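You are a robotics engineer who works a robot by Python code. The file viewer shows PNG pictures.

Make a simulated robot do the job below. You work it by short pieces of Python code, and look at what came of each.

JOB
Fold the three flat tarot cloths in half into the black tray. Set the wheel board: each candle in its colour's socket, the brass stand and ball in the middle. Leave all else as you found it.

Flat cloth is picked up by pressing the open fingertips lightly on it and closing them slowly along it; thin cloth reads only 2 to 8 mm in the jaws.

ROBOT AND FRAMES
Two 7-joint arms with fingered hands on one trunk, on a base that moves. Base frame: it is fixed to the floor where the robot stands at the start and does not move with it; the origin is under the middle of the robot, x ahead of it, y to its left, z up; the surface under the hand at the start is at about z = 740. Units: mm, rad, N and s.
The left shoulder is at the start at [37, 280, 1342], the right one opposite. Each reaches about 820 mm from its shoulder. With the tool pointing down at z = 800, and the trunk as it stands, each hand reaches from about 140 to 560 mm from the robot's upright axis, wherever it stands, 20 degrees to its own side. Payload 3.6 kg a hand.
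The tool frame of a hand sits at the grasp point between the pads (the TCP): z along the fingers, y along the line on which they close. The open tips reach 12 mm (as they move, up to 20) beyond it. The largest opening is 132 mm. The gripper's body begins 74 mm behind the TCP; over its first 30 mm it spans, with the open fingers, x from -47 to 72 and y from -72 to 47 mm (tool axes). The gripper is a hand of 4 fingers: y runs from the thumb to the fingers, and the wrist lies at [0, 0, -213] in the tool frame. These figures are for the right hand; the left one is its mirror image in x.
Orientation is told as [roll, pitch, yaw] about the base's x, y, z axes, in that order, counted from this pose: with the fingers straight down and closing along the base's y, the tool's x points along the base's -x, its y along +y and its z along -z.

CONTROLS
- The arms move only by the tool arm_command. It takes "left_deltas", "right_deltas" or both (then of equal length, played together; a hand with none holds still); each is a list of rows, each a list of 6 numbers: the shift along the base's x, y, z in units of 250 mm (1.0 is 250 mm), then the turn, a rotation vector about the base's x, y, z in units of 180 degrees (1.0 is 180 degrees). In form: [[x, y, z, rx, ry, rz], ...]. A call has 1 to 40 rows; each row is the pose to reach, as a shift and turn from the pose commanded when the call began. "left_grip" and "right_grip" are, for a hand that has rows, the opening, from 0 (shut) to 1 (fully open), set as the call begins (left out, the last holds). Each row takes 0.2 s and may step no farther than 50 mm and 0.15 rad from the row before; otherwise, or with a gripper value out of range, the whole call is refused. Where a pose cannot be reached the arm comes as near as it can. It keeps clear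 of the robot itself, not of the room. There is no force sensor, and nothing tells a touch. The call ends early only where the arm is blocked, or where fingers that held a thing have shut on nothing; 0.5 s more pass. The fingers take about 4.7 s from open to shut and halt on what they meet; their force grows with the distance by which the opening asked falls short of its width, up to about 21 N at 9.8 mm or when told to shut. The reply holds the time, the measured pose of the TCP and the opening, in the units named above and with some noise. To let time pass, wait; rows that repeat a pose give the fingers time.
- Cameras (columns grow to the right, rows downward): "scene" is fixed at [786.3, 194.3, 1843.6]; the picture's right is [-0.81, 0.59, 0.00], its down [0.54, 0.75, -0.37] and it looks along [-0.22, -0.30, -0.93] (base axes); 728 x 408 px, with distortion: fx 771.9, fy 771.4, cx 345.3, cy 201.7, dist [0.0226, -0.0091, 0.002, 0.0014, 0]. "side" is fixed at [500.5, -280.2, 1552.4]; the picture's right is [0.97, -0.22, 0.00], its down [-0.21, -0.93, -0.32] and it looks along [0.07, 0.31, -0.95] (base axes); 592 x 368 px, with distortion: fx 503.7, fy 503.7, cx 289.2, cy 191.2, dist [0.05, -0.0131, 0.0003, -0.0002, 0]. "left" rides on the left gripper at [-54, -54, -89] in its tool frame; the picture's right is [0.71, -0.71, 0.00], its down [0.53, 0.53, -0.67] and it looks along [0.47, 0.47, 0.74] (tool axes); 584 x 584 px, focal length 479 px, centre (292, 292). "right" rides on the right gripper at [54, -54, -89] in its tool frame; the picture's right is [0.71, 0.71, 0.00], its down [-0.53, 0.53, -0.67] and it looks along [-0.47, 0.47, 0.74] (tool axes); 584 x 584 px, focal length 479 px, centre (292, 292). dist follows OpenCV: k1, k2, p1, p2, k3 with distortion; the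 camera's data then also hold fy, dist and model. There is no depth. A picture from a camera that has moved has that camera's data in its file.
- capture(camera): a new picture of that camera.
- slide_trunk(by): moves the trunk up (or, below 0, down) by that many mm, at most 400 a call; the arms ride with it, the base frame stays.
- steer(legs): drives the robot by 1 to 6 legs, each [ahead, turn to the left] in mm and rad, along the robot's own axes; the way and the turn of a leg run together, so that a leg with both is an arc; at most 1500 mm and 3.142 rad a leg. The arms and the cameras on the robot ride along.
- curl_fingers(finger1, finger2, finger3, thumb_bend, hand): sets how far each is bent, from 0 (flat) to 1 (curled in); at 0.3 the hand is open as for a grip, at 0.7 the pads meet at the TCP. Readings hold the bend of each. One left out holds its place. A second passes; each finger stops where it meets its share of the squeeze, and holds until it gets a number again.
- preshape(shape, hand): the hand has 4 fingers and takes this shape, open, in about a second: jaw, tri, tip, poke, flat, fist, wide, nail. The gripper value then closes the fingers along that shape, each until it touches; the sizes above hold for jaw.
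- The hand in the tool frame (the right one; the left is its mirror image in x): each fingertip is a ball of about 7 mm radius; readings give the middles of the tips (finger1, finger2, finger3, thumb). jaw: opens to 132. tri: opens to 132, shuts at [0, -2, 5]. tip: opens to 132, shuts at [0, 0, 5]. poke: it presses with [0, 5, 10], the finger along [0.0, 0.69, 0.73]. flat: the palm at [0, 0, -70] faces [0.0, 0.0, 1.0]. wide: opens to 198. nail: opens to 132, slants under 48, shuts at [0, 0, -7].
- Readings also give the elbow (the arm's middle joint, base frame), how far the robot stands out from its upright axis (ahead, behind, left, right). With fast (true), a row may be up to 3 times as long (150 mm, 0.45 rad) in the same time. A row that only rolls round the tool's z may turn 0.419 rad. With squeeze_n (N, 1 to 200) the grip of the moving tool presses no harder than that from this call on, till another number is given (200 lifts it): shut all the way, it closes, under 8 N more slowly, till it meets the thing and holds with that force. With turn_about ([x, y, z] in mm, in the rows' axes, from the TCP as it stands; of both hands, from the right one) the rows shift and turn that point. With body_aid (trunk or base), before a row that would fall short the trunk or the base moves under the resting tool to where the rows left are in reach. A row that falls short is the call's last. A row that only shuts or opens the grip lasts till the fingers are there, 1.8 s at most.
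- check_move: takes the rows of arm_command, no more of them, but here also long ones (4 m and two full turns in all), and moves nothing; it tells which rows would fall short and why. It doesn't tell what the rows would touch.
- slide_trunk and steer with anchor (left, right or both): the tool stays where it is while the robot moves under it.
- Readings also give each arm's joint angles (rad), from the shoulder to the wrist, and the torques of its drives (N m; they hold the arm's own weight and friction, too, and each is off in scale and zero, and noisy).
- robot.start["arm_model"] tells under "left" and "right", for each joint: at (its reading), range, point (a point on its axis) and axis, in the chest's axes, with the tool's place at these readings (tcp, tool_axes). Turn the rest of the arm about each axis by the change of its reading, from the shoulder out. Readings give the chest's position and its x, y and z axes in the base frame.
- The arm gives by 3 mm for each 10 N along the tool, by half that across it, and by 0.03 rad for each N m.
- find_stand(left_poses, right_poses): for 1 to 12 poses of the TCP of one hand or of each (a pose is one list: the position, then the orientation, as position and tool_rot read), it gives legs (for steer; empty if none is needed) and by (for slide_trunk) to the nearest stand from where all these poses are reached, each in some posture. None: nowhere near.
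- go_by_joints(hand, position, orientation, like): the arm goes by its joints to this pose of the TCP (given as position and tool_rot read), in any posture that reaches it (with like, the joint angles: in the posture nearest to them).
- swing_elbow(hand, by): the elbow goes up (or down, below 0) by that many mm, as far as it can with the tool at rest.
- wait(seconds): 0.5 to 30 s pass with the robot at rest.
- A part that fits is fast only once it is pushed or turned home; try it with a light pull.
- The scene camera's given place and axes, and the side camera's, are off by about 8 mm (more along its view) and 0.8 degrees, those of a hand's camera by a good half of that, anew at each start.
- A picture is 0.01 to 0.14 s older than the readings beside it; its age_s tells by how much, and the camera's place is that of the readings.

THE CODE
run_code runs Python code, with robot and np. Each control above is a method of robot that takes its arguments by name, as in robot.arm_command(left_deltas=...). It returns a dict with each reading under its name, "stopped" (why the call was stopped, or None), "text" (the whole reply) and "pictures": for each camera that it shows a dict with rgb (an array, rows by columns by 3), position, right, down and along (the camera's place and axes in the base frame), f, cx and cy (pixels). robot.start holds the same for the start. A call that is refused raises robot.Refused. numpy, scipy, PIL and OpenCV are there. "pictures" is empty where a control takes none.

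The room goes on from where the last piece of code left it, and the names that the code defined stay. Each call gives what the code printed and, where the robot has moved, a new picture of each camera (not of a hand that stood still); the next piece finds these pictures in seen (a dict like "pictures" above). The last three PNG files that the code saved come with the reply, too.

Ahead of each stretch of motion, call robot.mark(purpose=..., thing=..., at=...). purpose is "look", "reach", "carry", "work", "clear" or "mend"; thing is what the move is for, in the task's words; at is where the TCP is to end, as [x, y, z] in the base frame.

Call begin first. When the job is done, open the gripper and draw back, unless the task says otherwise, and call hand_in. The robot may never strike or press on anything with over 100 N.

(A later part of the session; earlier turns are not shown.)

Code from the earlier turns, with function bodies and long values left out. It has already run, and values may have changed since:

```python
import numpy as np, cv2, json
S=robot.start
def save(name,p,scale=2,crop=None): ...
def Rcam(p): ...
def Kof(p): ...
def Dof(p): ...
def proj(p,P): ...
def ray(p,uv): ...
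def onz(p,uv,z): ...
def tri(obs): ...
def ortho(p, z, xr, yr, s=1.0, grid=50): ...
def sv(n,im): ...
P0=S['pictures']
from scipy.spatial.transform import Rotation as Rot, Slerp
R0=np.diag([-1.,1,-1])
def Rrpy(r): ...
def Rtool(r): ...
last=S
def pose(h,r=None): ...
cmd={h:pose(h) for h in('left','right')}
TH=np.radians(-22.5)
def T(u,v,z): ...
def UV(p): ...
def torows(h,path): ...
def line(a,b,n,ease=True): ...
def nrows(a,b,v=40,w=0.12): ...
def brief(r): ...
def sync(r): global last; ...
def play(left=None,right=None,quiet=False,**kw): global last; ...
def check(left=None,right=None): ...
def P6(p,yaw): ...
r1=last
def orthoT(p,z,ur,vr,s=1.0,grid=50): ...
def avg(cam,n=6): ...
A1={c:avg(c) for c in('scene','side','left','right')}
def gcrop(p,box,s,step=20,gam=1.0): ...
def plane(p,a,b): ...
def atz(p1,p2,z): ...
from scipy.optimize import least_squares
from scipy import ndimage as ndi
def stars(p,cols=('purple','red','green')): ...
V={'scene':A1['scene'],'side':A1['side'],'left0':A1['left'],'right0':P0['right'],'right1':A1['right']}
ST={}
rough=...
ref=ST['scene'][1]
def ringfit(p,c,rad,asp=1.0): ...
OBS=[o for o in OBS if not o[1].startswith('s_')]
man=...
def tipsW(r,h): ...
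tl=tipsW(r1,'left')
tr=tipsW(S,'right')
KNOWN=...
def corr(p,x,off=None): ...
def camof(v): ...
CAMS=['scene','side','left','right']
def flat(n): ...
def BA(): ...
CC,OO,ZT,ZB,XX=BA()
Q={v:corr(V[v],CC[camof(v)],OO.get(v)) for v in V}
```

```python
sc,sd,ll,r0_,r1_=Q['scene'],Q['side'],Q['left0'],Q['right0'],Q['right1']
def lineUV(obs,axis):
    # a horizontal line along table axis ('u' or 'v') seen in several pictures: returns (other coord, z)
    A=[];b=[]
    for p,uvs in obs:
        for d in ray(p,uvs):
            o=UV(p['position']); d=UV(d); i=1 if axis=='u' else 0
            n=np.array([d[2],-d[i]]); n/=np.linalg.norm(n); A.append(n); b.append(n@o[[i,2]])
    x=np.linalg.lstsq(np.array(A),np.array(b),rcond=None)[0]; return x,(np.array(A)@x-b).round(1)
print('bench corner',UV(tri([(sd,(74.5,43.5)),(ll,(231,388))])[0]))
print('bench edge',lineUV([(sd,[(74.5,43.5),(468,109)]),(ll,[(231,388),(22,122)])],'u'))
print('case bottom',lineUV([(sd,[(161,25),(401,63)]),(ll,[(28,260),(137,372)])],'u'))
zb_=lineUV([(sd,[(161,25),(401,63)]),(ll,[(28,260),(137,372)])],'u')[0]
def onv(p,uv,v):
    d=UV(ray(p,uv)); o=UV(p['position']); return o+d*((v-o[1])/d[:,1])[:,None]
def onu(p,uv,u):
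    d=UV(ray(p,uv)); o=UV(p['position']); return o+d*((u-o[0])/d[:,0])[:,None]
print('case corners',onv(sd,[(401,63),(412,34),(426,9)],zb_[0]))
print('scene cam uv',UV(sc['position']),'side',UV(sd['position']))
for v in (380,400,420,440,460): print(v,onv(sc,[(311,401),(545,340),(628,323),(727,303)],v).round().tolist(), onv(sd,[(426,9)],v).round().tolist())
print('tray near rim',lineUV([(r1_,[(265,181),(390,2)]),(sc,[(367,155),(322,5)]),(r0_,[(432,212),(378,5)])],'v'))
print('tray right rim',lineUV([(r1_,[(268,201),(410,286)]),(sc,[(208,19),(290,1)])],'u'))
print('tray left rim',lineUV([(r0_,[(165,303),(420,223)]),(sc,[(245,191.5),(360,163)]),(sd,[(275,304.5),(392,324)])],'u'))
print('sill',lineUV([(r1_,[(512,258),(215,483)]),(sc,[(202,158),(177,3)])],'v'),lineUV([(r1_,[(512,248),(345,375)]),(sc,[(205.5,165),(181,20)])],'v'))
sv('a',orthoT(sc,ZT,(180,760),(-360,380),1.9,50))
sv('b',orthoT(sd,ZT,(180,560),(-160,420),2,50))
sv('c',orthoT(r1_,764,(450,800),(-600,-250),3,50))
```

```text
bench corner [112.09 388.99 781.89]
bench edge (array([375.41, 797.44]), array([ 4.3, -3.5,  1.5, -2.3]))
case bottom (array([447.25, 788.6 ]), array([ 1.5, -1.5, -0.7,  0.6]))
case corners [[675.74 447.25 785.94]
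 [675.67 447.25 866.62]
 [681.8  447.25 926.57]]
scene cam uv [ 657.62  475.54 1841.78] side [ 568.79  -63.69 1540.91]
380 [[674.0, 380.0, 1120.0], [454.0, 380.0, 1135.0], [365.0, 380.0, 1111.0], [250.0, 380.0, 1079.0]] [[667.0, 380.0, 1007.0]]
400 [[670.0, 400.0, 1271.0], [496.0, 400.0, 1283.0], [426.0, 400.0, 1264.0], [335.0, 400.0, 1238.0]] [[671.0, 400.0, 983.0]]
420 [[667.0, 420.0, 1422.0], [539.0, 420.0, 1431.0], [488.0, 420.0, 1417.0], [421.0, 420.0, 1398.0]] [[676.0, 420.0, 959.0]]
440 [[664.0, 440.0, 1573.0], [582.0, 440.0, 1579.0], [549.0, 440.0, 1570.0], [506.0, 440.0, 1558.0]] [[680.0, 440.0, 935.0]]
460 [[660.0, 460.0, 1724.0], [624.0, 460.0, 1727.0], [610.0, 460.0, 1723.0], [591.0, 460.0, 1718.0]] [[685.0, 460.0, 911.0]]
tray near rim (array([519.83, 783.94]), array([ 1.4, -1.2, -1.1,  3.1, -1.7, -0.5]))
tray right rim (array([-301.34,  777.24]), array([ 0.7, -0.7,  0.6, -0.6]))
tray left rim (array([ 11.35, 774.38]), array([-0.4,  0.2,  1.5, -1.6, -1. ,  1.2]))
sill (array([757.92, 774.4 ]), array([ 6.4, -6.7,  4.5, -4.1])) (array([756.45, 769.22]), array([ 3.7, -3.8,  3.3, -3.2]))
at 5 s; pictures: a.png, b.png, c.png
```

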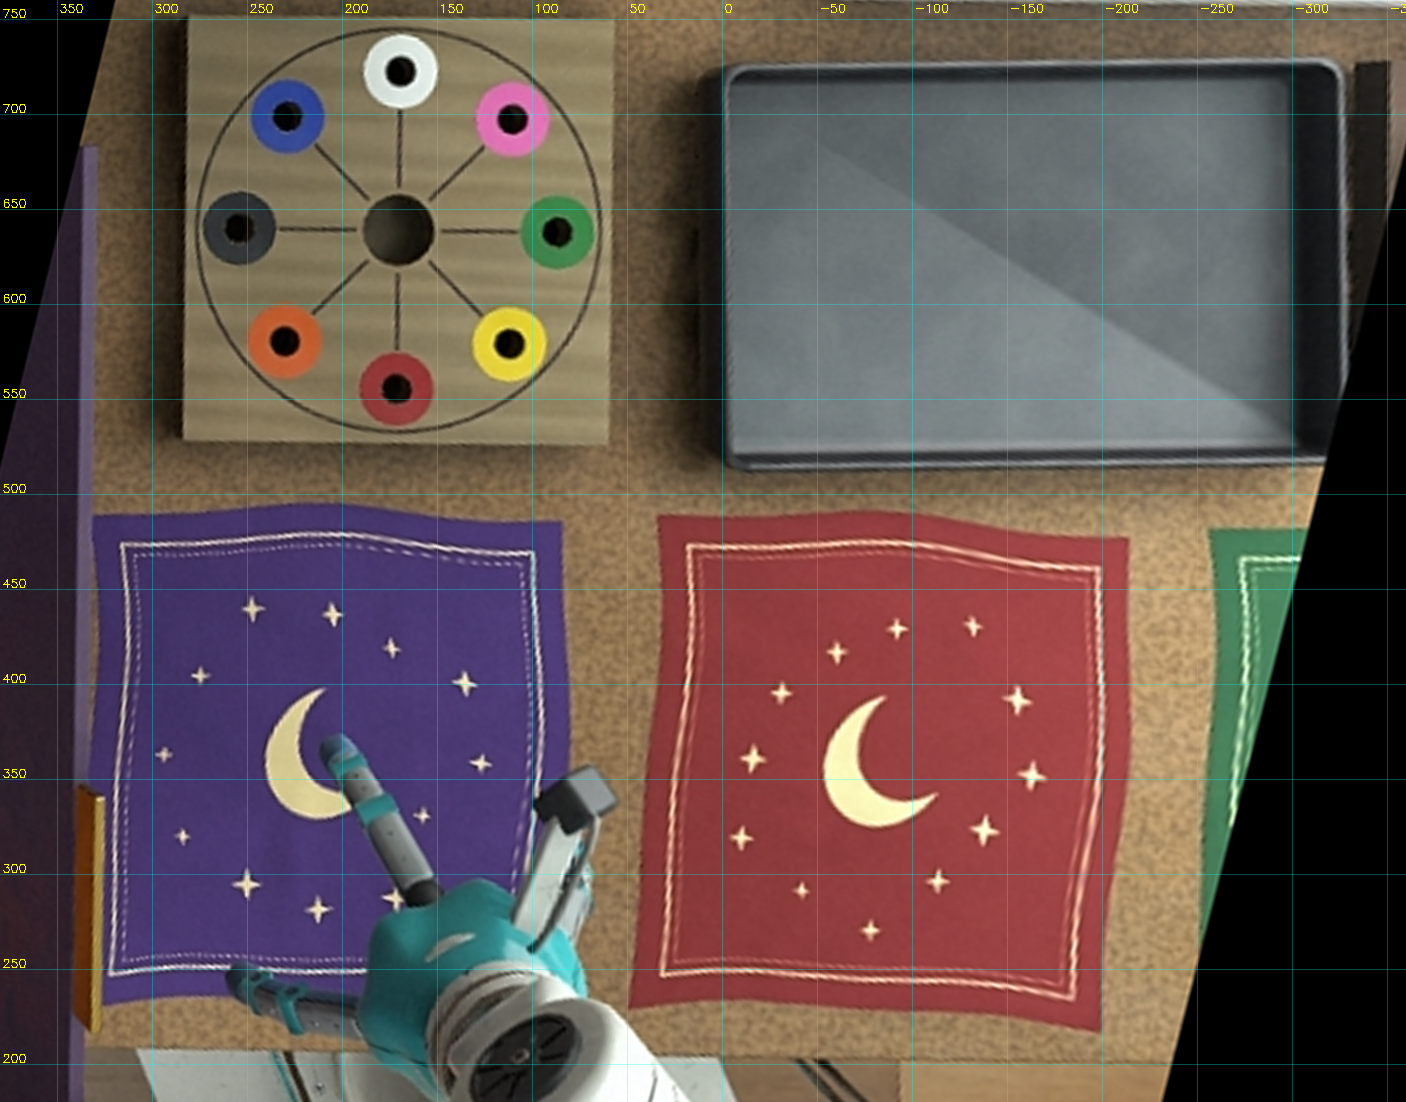

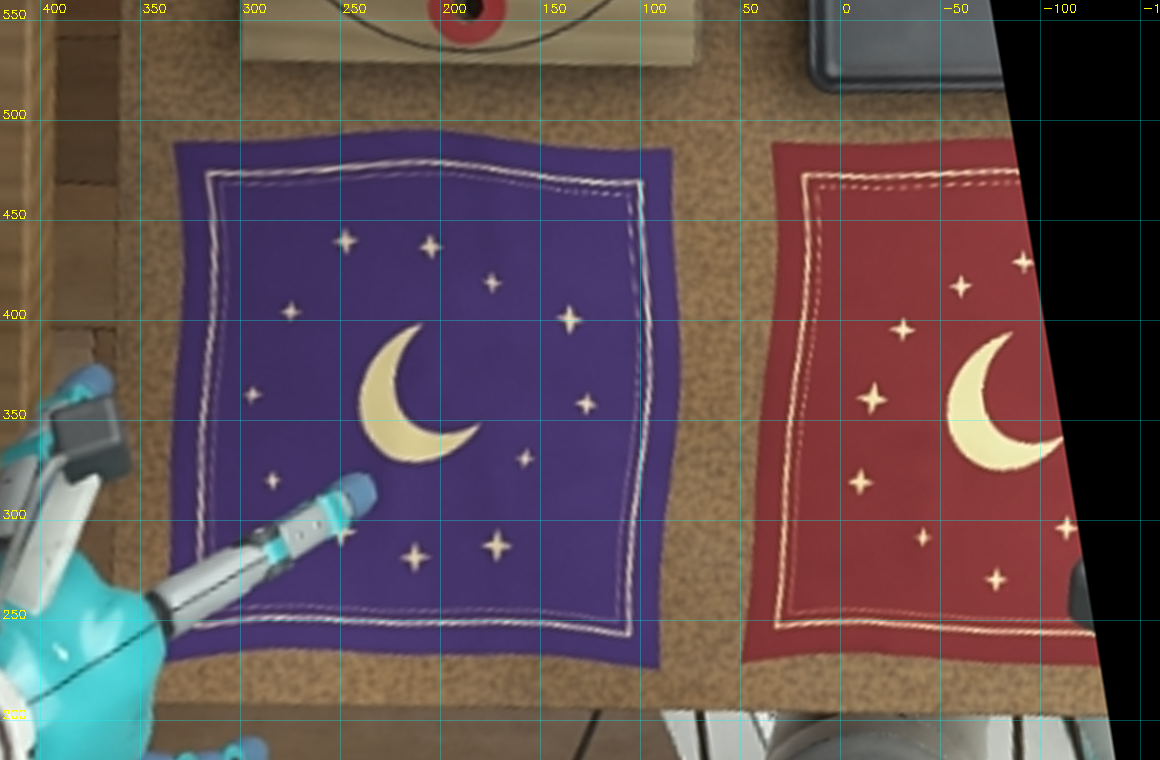

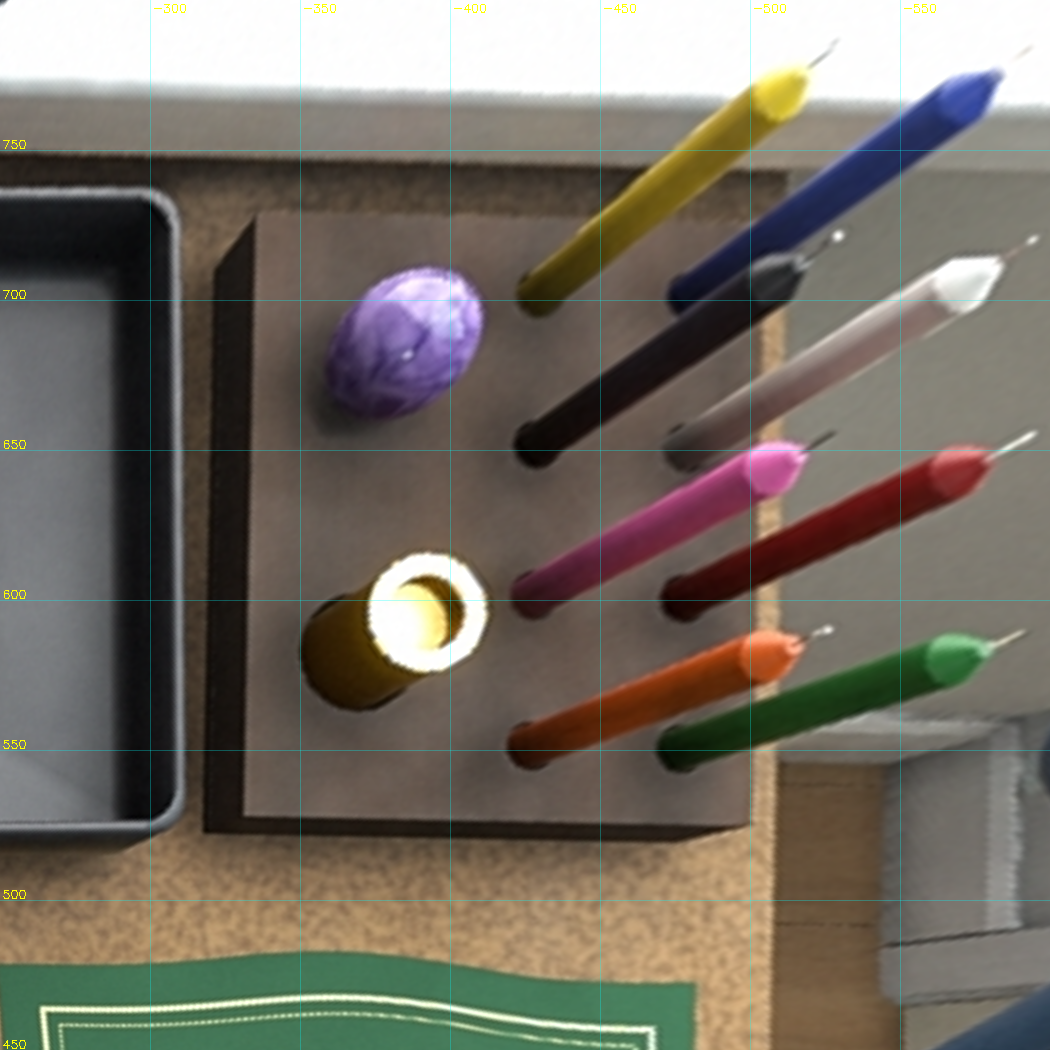

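```python
print('case bottom pts',onv(ll,[(28,260),(137,372),(150,385)],447),onv(sd,[(161,25)],447))
def goldpts(p,box,axis):
    x0,y0,x1,y1=box; g=p['rgb'][y0:y1,x0:x1,1].astype(float); out=[]
    if axis==0:
        for j in range(g.shape[1]):
            c=g[:,j]-np.median(g[:,j]); i=c.argmax()
            if c[i]>25 and 1<i<len(c)-2: w=np.clip(c[i-2:i+3],0,None); out.append((x0+j,y0+i-2+(w@np.arange(5))/w.sum()))
    else:
        for j in range(g.shape[0]):
            c=g[j]-np.median(g[j]); i=c.argmax()
            if c[i]>25 and 1<i<len(c)-2: w=np.clip(c[i-2:i+3],0,None); out.append((x0+i-2+(w@np.arange(5))/w.sum(),y0+j))
    return np.array(out)
g1=goldpts(sd,(398,0,424,25),1); f=np.polyfit(g1[:,1],g1[:,0],1); print(f)
g2=goldpts(sd,(260,0,398,33),0); f2=np.polyfit(g2[:,0],g2[:,1],1); print(f2)
print('gold low',lineUV([(sd,[(260,np.polyval(f2,260)),(398,np.polyval(f2,398))]),(ll,[(82,464.5),(90,471.5)])],'u'))
gl=lineUV([(sd,[(260,np.polyval(f2,260)),(398,np.polyval(f2,398))]),(ll,[(82,464.5),(90,471.5)])],'u')[0]
c=onv(sd,[(np.polyval(f,28),28)],gl[0])[0]; print(c,onu(sd,[(np.polyval(f,0),0)],c[0]))
print('elbow',UV(last['left_elbow']))
sv('a',gcrop(A1['left'],(40,330,200,520),6,10,gam=.6))
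sv('b',gcrop(A1['scene'],(290,270,728,408),3.4,20,gam=.6))
sv('c',gcrop(A1['side'],(370,0,450,80),10,10,gam=.6))
```

```text
case bottom pts [[303.73 447.   787.89]
 [172.78 447.   789.75]
 [153.04 447.   789.72]] [[253.49 447.   791.69]]
[ -0.45 417.84]
[  0.16 -34.67]
gold low (array([434.84, 895.7 ]), array([ 1.1, -1.1, -0.3,  0.3]))
[660.01 434.84 894.63] [[660.01 415.28 979.96]]
elbow [ 151.91  435.48 1196.1 ]
at 5 s; pictures: a.png, b.png, c.png
```

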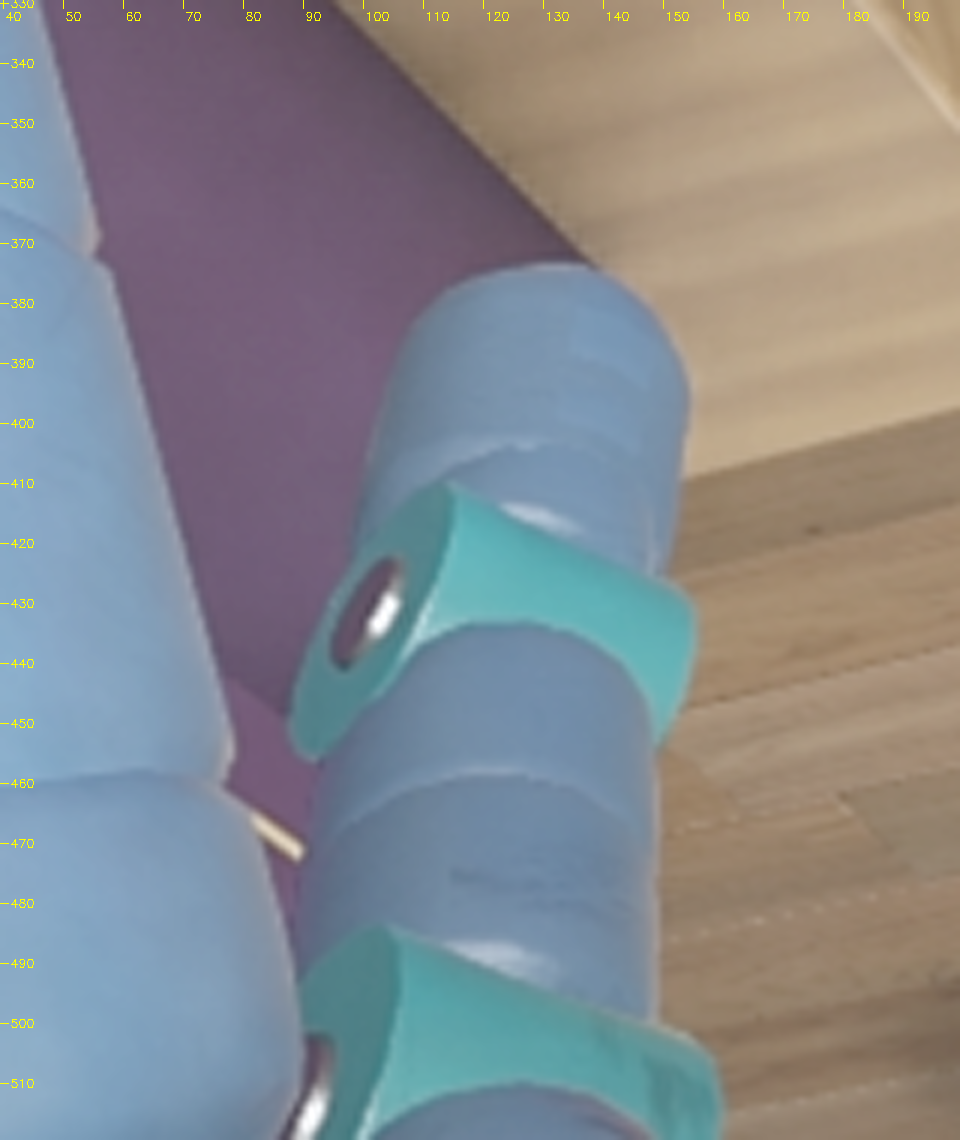

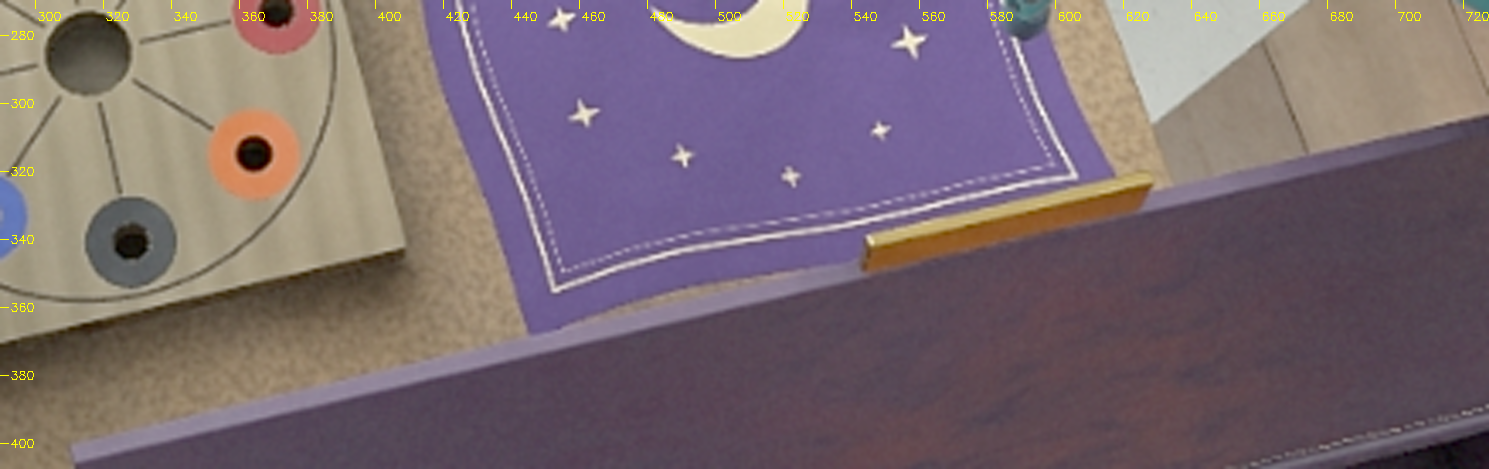

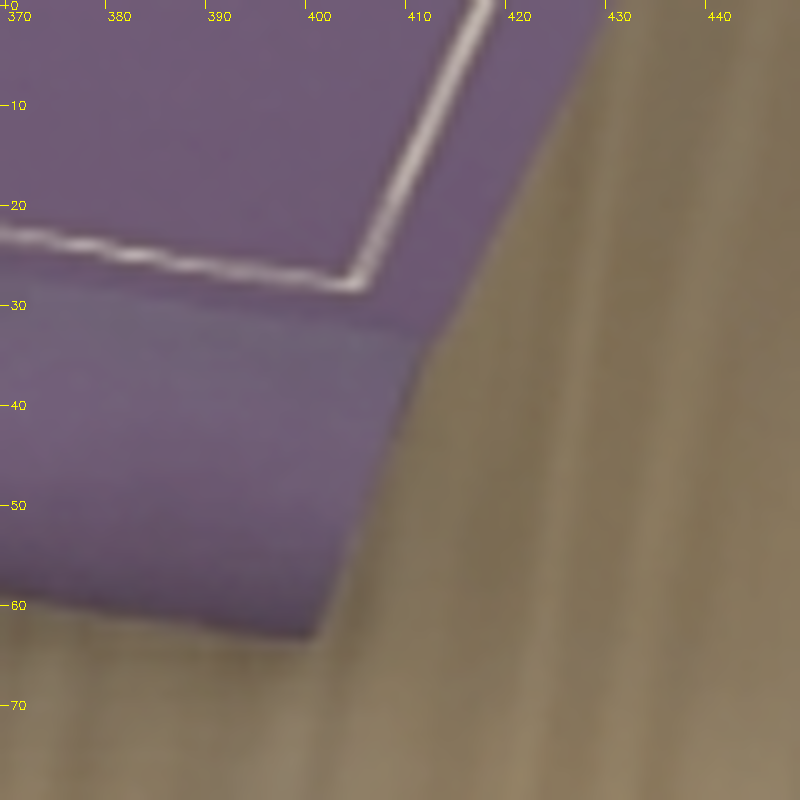

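```python
AM=S['arm_model']
def fk(h,q):
    m=AM[h]; R=np.eye(3); t=np.zeros(3); pts=[]
    for i in range(7):
        a=np.array(m['axis'][i],float); a/=np.linalg.norm(a); p=np.array(m['point'][i]); pts.append(R@p+t)
        Ri=cv2.Rodrigues(a*(q[i]-m['at'][i]))[0]; t=t+R@(p-Ri@p); R=R@Ri
    return R@np.array(m['tcp'])+t,R@np.array(m['tool_axes']).T,np.array(pts)
def chest(phi,cz,ub=0,vb=0):
    return T(ub,vb,cz),Rot.from_euler('z',np.radians(phi)+TH).as_matrix()
def chestnow(r=None):
    r=r or last; return np.array(r['chest position']),np.array(r['chest axes']).T
def fkw(h,q,ch):
    p,R,pts=fk(h,q); return ch[1]@p+ch[0],ch[1]@R,pts@ch[1].T+ch[0]
def ik(h,p,Rr,ch,q0,elb=None,wq=.3):
    lo,hi=np.array(AM[h]['range']).T; Rt=Rr.as_matrix()@R0
    def f(q):
        a,R,pts=fkw(h,q,ch); r=[a-p,300*cv2.Rodrigues(R@Rt.T)[0].ravel(),wq*(q-q0)]
        if elb is not None: r.append(.01*(pts[3]-elb))
        return np.concatenate(r)
    s=least_squares(f,np.clip(q0,lo+.03,hi-.03),bounds=(lo+.02,hi-.02)); a,R,pts=fkw(h,s.x,ch)
    return s.x,np.linalg.norm(s.fun[:6]),pts
for h in('left','right'):
    a,R,pts=fkw(h,last[h+'_joint angles'],chestnow()); print(a,last[h+'_position'],pts[3],last[h+'_elbow'])
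def ORI(yaw,tilt=0,side=0):
    # yaw in degrees from the table's axes; tilt>0: fingers point away from the robot; side>0: fingers point left
    return Rot.from_rotvec(-np.radians(tilt)*T(0,1,0))*Rot.from_rotvec(np.radians(side)*T(1,0,0))*Rot.from_euler('z',TH+np.radians(yaw))
qL,qR=np.array(last['left_joint angles']),np.array(last['right_joint angles'])
cases={'red':(359,18,348,-194,755,0),'green':(352,-274,346,-478,755,0),'pur':(359,312,356,100,755,0),'far':(700,-42,700,-250,890,45),'near':(560,-42,560,-250,765,10)}
for cz in(1080,1130,1180):
  for phi in(-25,-18,-10,0,10):
    s=''
    for k,(a,b,c,d,z,t) in cases.items():
        ql,el,pl=ik('left',T(a,b,z),ORI(0,t),chest(phi,cz),qL); qr,er,pr=ik('right',T(c,d,z),ORI(-90,t),chest(phi,cz),qR)
        s+=' | %s L%.2f%s R%.2f%s'%(k,ql[3],'!%d'%el if el>1 else '',qr[3],'!%d'%er if er>1 else '')
    print(cz,phi,s)
```

```text
[414.43  74.56 966.31] [414.8, 74.7, 964.3] [ 306.78  344.55 1195.76] [307.0, 344.2, 1196.1]
[ 368.57 -339.76 1053.36] [369.2, -340.1, 1051.3] [ 174.22 -554.   1276.04] [173.7, -554.0, 1276.0]
1080 -25  | red L2.19 R1.62 | green L0.93 R1.41 | pur L2.47 R0.93!21 | far L1.45 R0.19!28 | near L1.49 R0.19!12
1080 -18  | red L2.06 R1.77 | green L0.63 R1.59 | pur L2.37 R0.88 | far L1.25 R0.32 | near L1.30 R0.67
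1080 -10  | red L1.92 R1.93 | green L0.56!19 R1.76 | pur L2.26 R1.09 | far L0.96 R0.91 | near L1.04 R1.05
1080 0  | red L1.74 R2.12 | green L0.74!56 R1.92 | pur L2.10 R1.32 | far L0.19!1 R1.28 | near L0.55 R1.37
1080 10  | red L1.54 R2.29 | green L0.89!94 R2.05 | pur L1.91 R1.53 | far L0.19!40 R1.55 | near L0.19!26 R1.62
1130 -25  | red L2.10 R1.54 | green L0.79 R1.32 | pur L2.37 R0.93!33 | far L1.40 R0.19!35 | near L1.41 R0.19!22
1130 -18  | red L1.98 R1.68 | green L0.41!1 R1.50 | pur L2.29 R0.83!7 | far L1.19 R0.19!5 | near L1.21 R0.44
1130 -10  | red L1.84 R1.84 | green L0.57!31 R1.67 | pur L2.17 R0.97 | far L0.89 R0.84 | near L0.93 R0.94
1130 0  | red L1.65 R2.03 | green L0.75!68 R1.84 | pur L2.01 R1.22 | far L0.19!8 R1.23 | near L0.19!2 R1.29
1130 10  | red L1.45 R2.19 | green L0.90!106 R1.97 | pur L1.83 R1.44 | far L0.19!46 R1.51 | near L0.19!36 R1.54
1180 -25  | red L1.99 R1.42 | green L0.55 R1.19 | pur L2.25 R0.91!46 | far L1.32 R0.19!45 | near L1.29 R0.19!36
1180 -18  | red L1.87 R1.57 | green L0.42!16 R1.38 | pur L2.17 R0.81!21 | far L1.10 R0.19!15 | near L1.08 R0.19!9
1180 -10  | red L1.73 R1.73 | green L0.57!44 R1.56 | pur L2.06 R0.80 | far L0.76 R0.72 | near L0.75 R0.76
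1180 0  | red L1.54 R1.91 | green L0.74!82 R1.73 | pur L1.91 R1.08 | far L0.19!18 R1.14 | near L0.19!16 R1.16
1180 10  | red L1.33 R2.08 | green L0.89!119 R1.86 | pur L1.72 R1.32 | far L0.19!56 R1.44 | near L0.19!50 R1.44
at 5 s; pictures: none, as the robot has not moved
```

```python
def rotz(p,deg): return Rot.from_euler('z',np.radians(deg)).apply(p)
def both(tl,tr,v=40,w=0.12,n=None):
    n=n or max(nrows(cmd['left'],tl,v,w),nrows(cmd['right'],tr,v,w))
    return line(cmd['left'],tl,n),line(cmd['right'],tr,n)
RL=np.array([358.4,17.]); RR=np.array([348.,-193.])
d=32.5
tl=(rotz(T(*RL,1040),d),ORI(87+d)); tr=(rotz(T(*RR,1040),d),ORI(-3+d))
a,b=both(tl,tr)
print(len(a),check(a,b))
robot.mark(purpose="reach",thing="red tarot cloth",at=list(T(*RR,755)))
r=play(a,b,left_grip=0.37,right_grip=0.37)
print(r['left_fingertips'],r['right_fingertips'],UV(r['left_elbow']),r['stands out'],r['left_bend'])
```

```text
19 every row is in reach
left fingertips at the last pose, as now bent (base frame): [[340.0, 151.0, 1036.0], [277.0, 70.0, 1036.0], [358.0, 7.0, 1036.0], [422.0, 88.0, 1036.0]]
right fingertips at the last pose, as now bent (base frame): [[304.0, -138.0, 1036.0], [366.0, -58.0, 1037.0], [447.0, -121.0, 1037.0], [384.0, -202.0, 1037.0]]
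t 9.5 stopped None base [0.5, -2.3, 0.002] chest [1.5, 0.2, 1331.6]
  left [349.7, 79.3, 1041.2] uv [ 292.73  207.09 1041.2 ] [-0.002, -0.002, 1.696] w 47.2 elb [314.8, 365.0, 1225.2]
  right [375.8, -129.3, 1041.6] uv [ 396.67   24.35 1041.6 ] [-0.002, 0.0, 0.122] w 48.0 elb [308.0, -410.0, 1252.1]
[[-29.7, 0.6, 6.5], [-0.6, 29.9, 6.2], [29.7, 0.1, 5.6], [-0.2, -31.6, 5.5]] [[31.2, -0.1, 5.5], [1.0, 30.6, 5.0], [-30.4, 0.0, 4.6], [0.9, -31.5, 5.7]] [ 151.16  457.68 1225.2 ] [440.0, 260.0, 420.0, 470.0] [0.56, 0.56, 0.56, 0.55]
at 10 s; pictures: scene, right, left, side
```

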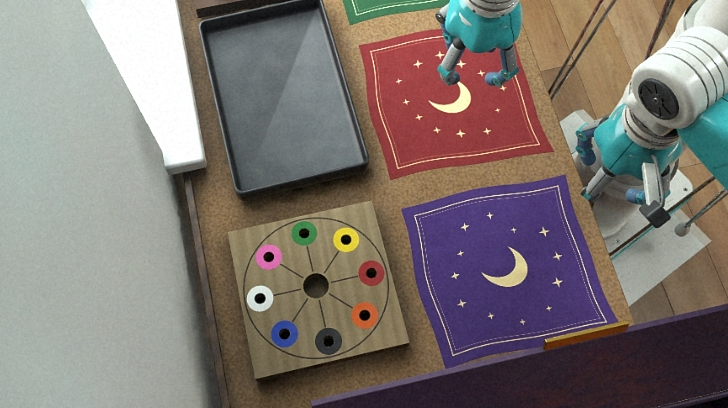

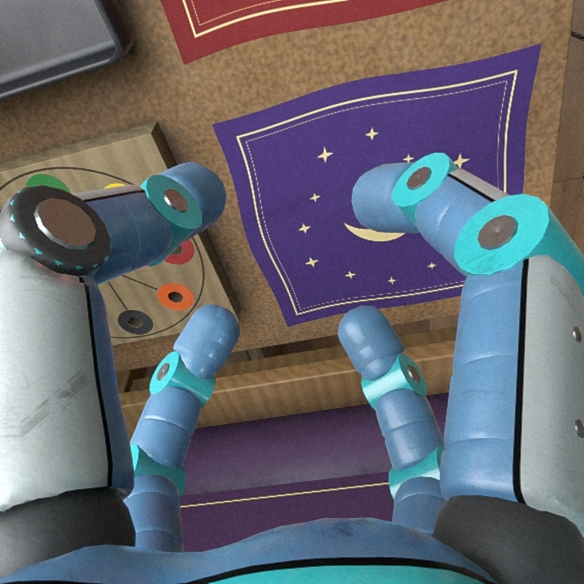

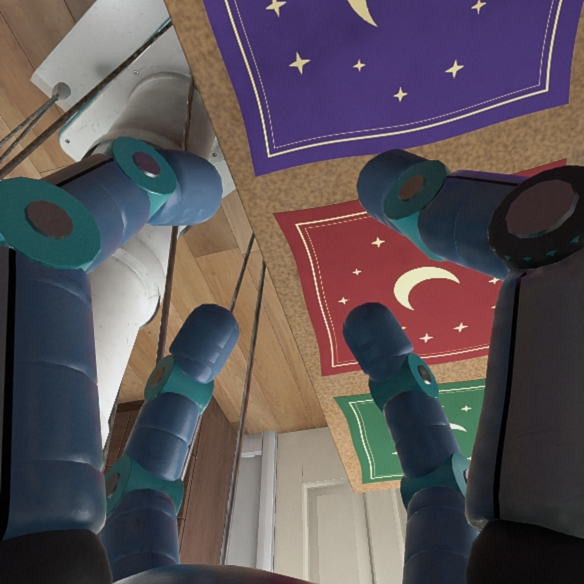

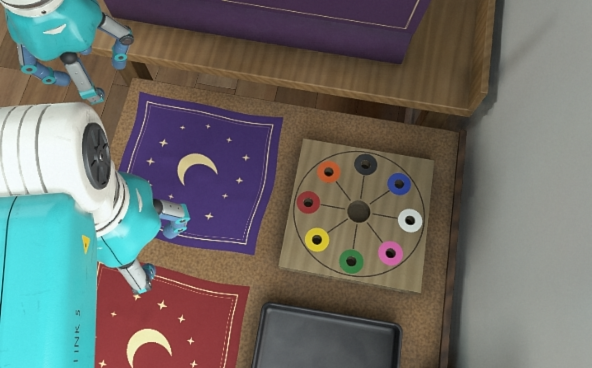

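```python
A2={c:avg(c,4) for c in('left','right','scene')}
def addview(name,p):
    V[name]=p; q=corr(p,CC[camof(name)]); n=0
    s=stars(p)
    for uv in s:
        X=onz(q,[uv],ZT)[0]
        c=[(np.linalg.norm(X-XX[k]),k) for k in XX if k.startswith('st')]
        if min(c)[0]<9: OBS.append((name,min(c)[1],tuple(uv),0.5)); n+=1
    print(name,n,'stars of',len(s))
addview('left2',A2['left']); addview('right2',A2['right'])
sv('a',gcrop(A2['left'],(230,140,520,510),3.5,20,gam=.7))
sv('b',gcrop(A2['right'],(100,0,570,350),3,20,gam=.8))
q=corr(A2['left'],CC['left'])
print('cabinet',UV(onz(q,[(243,435),(200,395),(330,427)],0)))
```

```text
left2 8 stars of 13
right2 8 stars of 9
cabinet [[ -382.68 -1442.1      0.  ]
 [ -448.73 -1124.46     0.  ]
 [   -7.18 -1483.64     0.  ]]
at 10 s; pictures: a.png, b.png
```

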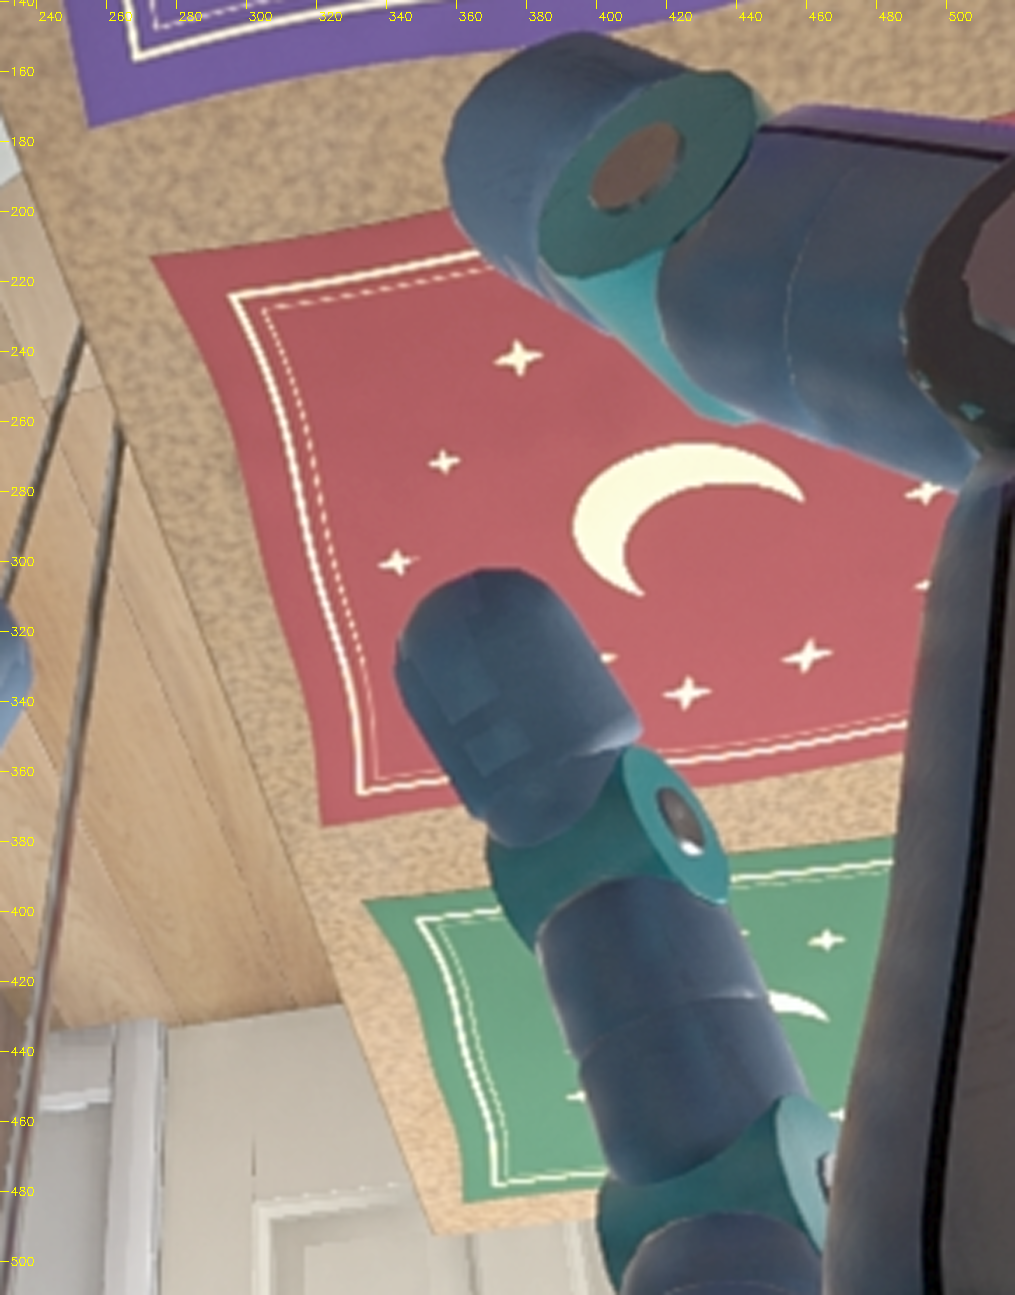

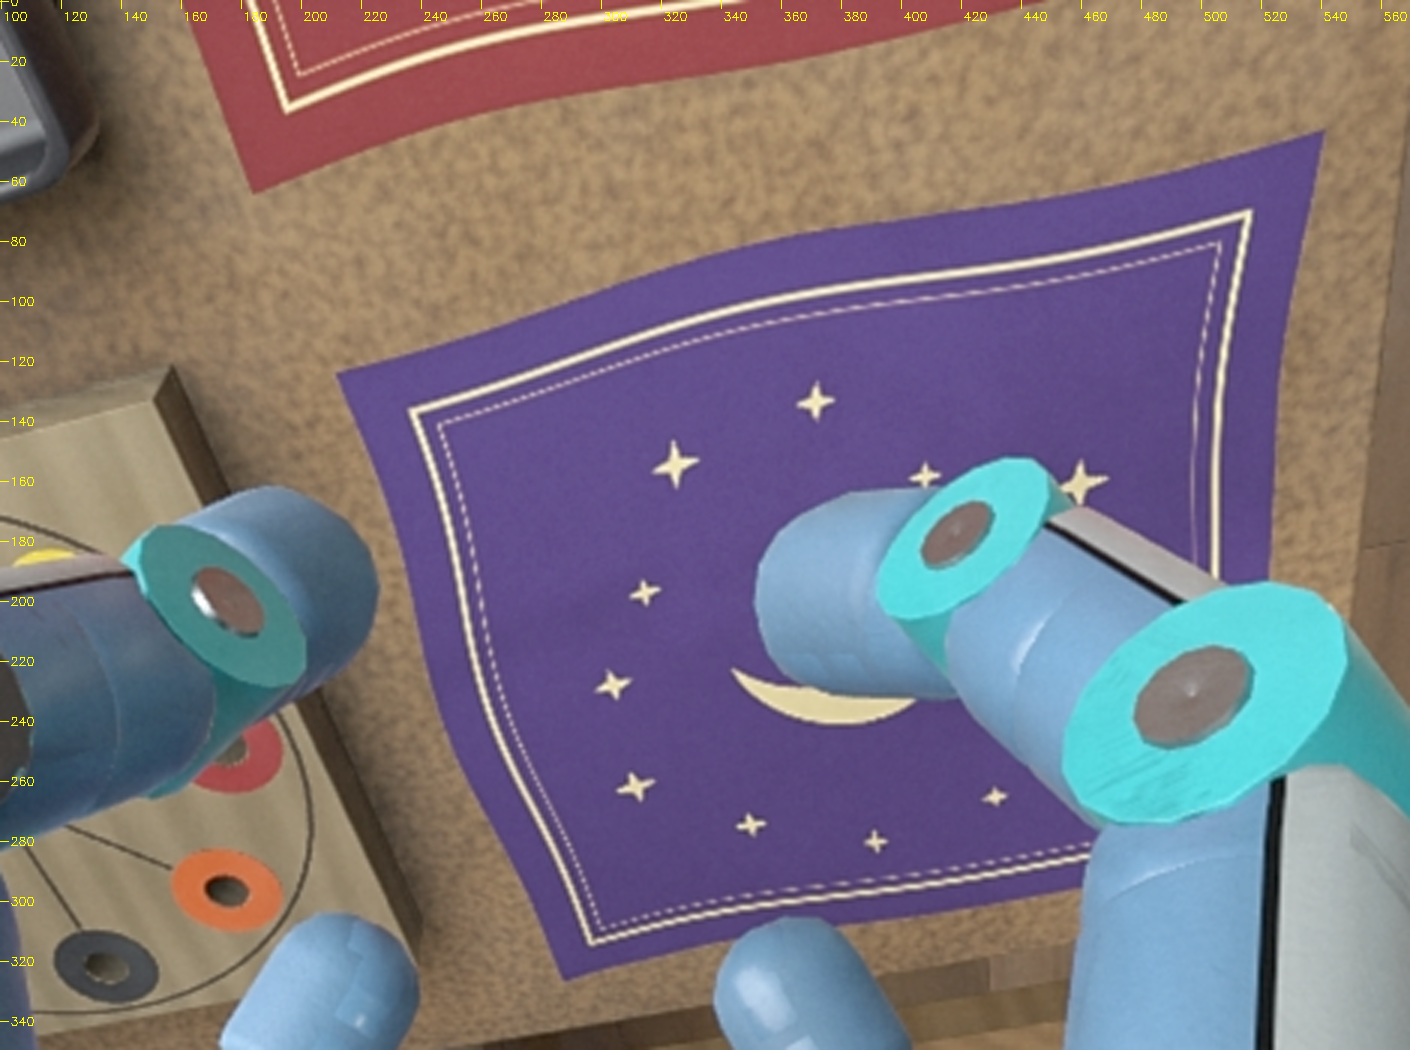

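```python
man={'left2':dict(pur_nr=(255,175.7),pur_nrg=(268.3,156.3),red_nl=(272.5,212.8),red_nlg=(295.5,224),red_nr=(321,375.5),red_nrg=(332.3,366)),
'right2':dict(red_fl=(183.8,64),red_flg=(195.3,36),pur_fr=(211.8,123.8),pur_nr=(540.8,42.8),pur_nrg=(515.7,70),pur_fl=(288,326),pur_flg=(296.5,313.5)),
'side':dict(pur_nr=(97.5,224),pur_nrg=(110,217),pur_fl=(282.5,117.3),pur_flg=(272.3,124.5)),
'scene':dict(red_nr=(511,19.7),red_nrg=(503.3,29),pur_flg=(452.7,355))}
for v,d in man.items():
    for k,c in d.items(): OBS.append((v,k,c,0.8))
OBS.append(('right2','s_orange',ringfit(V['right2'],(175,296),18,.73)[0],.5)); OBS.append(('right2','s_black',ringfit(V['right2'],(135,321.5),17,.68)[0],.5))
CC,OO,ZT,ZB,XX=BA()
Q={v:corr(V[v],CC[camof(v)],OO.get(v)) for v in V}
for n,X in XX.items():
    if not n.startswith('st'): print(n,UV(X))
print('green near',UV(onz(Q['left2'],[(333,396.7),(362,483)],ZT)),'far',UV(onz(Q['right1'],[(243.3,109.3),(126,287)],ZT)))
print('table corner',UV(onz(Q['left2'],[(353,492),(236,190)],ZT-2)))
robot.mark(purpose="reach",thing="red tarot cloth",at=list(T(*RR,755)))
r=robot.steer(legs=[[0,float(np.radians(-32.5))]]); sync(r); brief(r); print(r['text'])
```

```text
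cost 15.254211418502596 370 zt 742.9303953643494 zb 768.1127293228743
scene [ 0.42  0.33 -0.62] [-7.57 -2.24  4.31]
side [-0.1   0.07  0.18] [ 0.3  -0.2  12.34]
left [ 0.    0.15 -0.35] [ 0.44 -0.19  0.3 ]
right [-0.17 -0.02  0.31] [ 0.11 -0.89 -5.55]
left0 [-1.79  0.13  0.34] [-0.   -0.1   0.05]
right0 [-0.41 -0.27 -0.28] [ 0.08 -0.03 -0.05]
right1 [0.91 0.49 0.66] [0.01 0.08 0.04]
left2 [ 0.12  1.56 -0.46] [-0.08  0.01  0.05]
right2 [ 0.76 -0.67  0.  ] [ 0.06  0.06 -0.05]
s_green [638.18  95.25 768.08]
s_yellow [580.87 119.92 768.14]
s_white [720.9  175.62 768.1 ]
s_blue [697.9  234.   768.13]
s_black [640.35 258.6  768.12]
s_pink [696.23 118.22 768.11]
s_red [557.77 178.15 768.11]
s_orange [582.3  235.32 768.12]
red_fr [ 476.68 -214.49  742.92]
red_frg [ 460.75 -198.79  742.89]
green_fl [ 481.1  -256.6   742.91]
green_flg [ 465.74 -273.18  742.94]
red_fl [489.35  33.84 742.76]
red_flg [472.78  18.57 743.18]
red_nl [229.23  49.3  742.9 ]
red_nlg [246.83  31.57 742.93]
rack_flt [ 726.34 -334.29  764.93]
rack_flb [ 726.51 -334.37  741.08]
pur_fr [485.74  84.01 742.85]
pur_nlg [247.55 321.25 742.91]
pur_nr [225.63  90.27 742.81]
pur_nrg [242.86 105.19 742.97]
red_nr [ 216.83 -199.16  742.94]
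red_nrg [ 234.88 -184.72  742.93]
pur_fl [488.57 332.05 742.94]
pur_flg [473.67 315.22 742.91]
green near [[ 221.95 -247.63  742.93]
 [ 216.82 -496.48  742.93]] far [[ 481.03 -256.67  742.93]
 [ 475.27 -502.49  742.93]]
table corner [[ 195.61 -528.32  740.93]
 [ 204.     80.67  740.93]]
t 12.1 stopped None base [9.0, 22.5, -0.561] chest [12.2, 23.7, 1331.8]
  left [347.9, -95.1, 1041.6] uv [ 357.81   45.27 1041.6 ] [0.0, 0.0, 1.136] w 47.2 elb [472.0, 165.1, 1225.2]
  right [259.5, -285.4, 1042.0] uv [ 348.96 -164.37 1042.  ] [-0.002, 0.0, -0.438] w 48.0 elb [53.0, -487.0, 1252.1]
t: 12.1
left_position: [347.9, -95.1, 1041.6]
left_tool_rot: [0.0, 0.0, 1.136]
left_gripper_width: 47.2
left_shape: jaw
left_bend: [0.56, 0.56, 0.56, 0.55]
left_fingertips: [[-29.7, 0.6, 6.5], [-0.6, 29.9, 6.2], [29.7, 0.1, 5.6], [-0.2, -31.6, 5.5]]
left_joint angles: [1.07, 0.529, -1.136, 1.974, -1.934, 1.717, 1.677]
left_joint torques: [11.4, 2.22, 5.41, 2.08, 0.0, 0.05, 0.02]
left_elbow: [472.0, 165.1, 1225.2]
right_position: [259.5, -285.4, 1042.0]
right_tool_rot: [-0.002, 0.0, -0.438]
right_gripper_width: 48.0
right_shape: jaw
right_bend: [0.55, 0.55, 0.55, 0.55]
right_fingertips: [[31.2, -0.1, 5.5], [1.0, 30.6, 5.0], [-30.4, 0.0, 4.6], [0.9, -31.5, 5.7]]
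right_joint angles: [1.094, 0.709, -1.166, 1.983, 1.272, -1.618, -0.26]
right_joint torques: [14.05, 3.3, 5.16, 1.01, -0.03, 0.06, -0.15]
right_elbow: [53.0, -487.0, 1252.1]
trunk travel left (down, up): [-609.0, 67.0]
robot x, y, heading: [9.0, 22.5, -0.561]
stands out: [440.0, 260.0, 420.0, 470.0]
chest position: [12.2, 23.7, 1331.8]
chest axes: [[0.847, -0.5317, -0.0017], [0.5317, 0.847, 0.0001], [0.0014, -0.001, 1.0]]
at 12 s; pictures: scene, right, left, side
```

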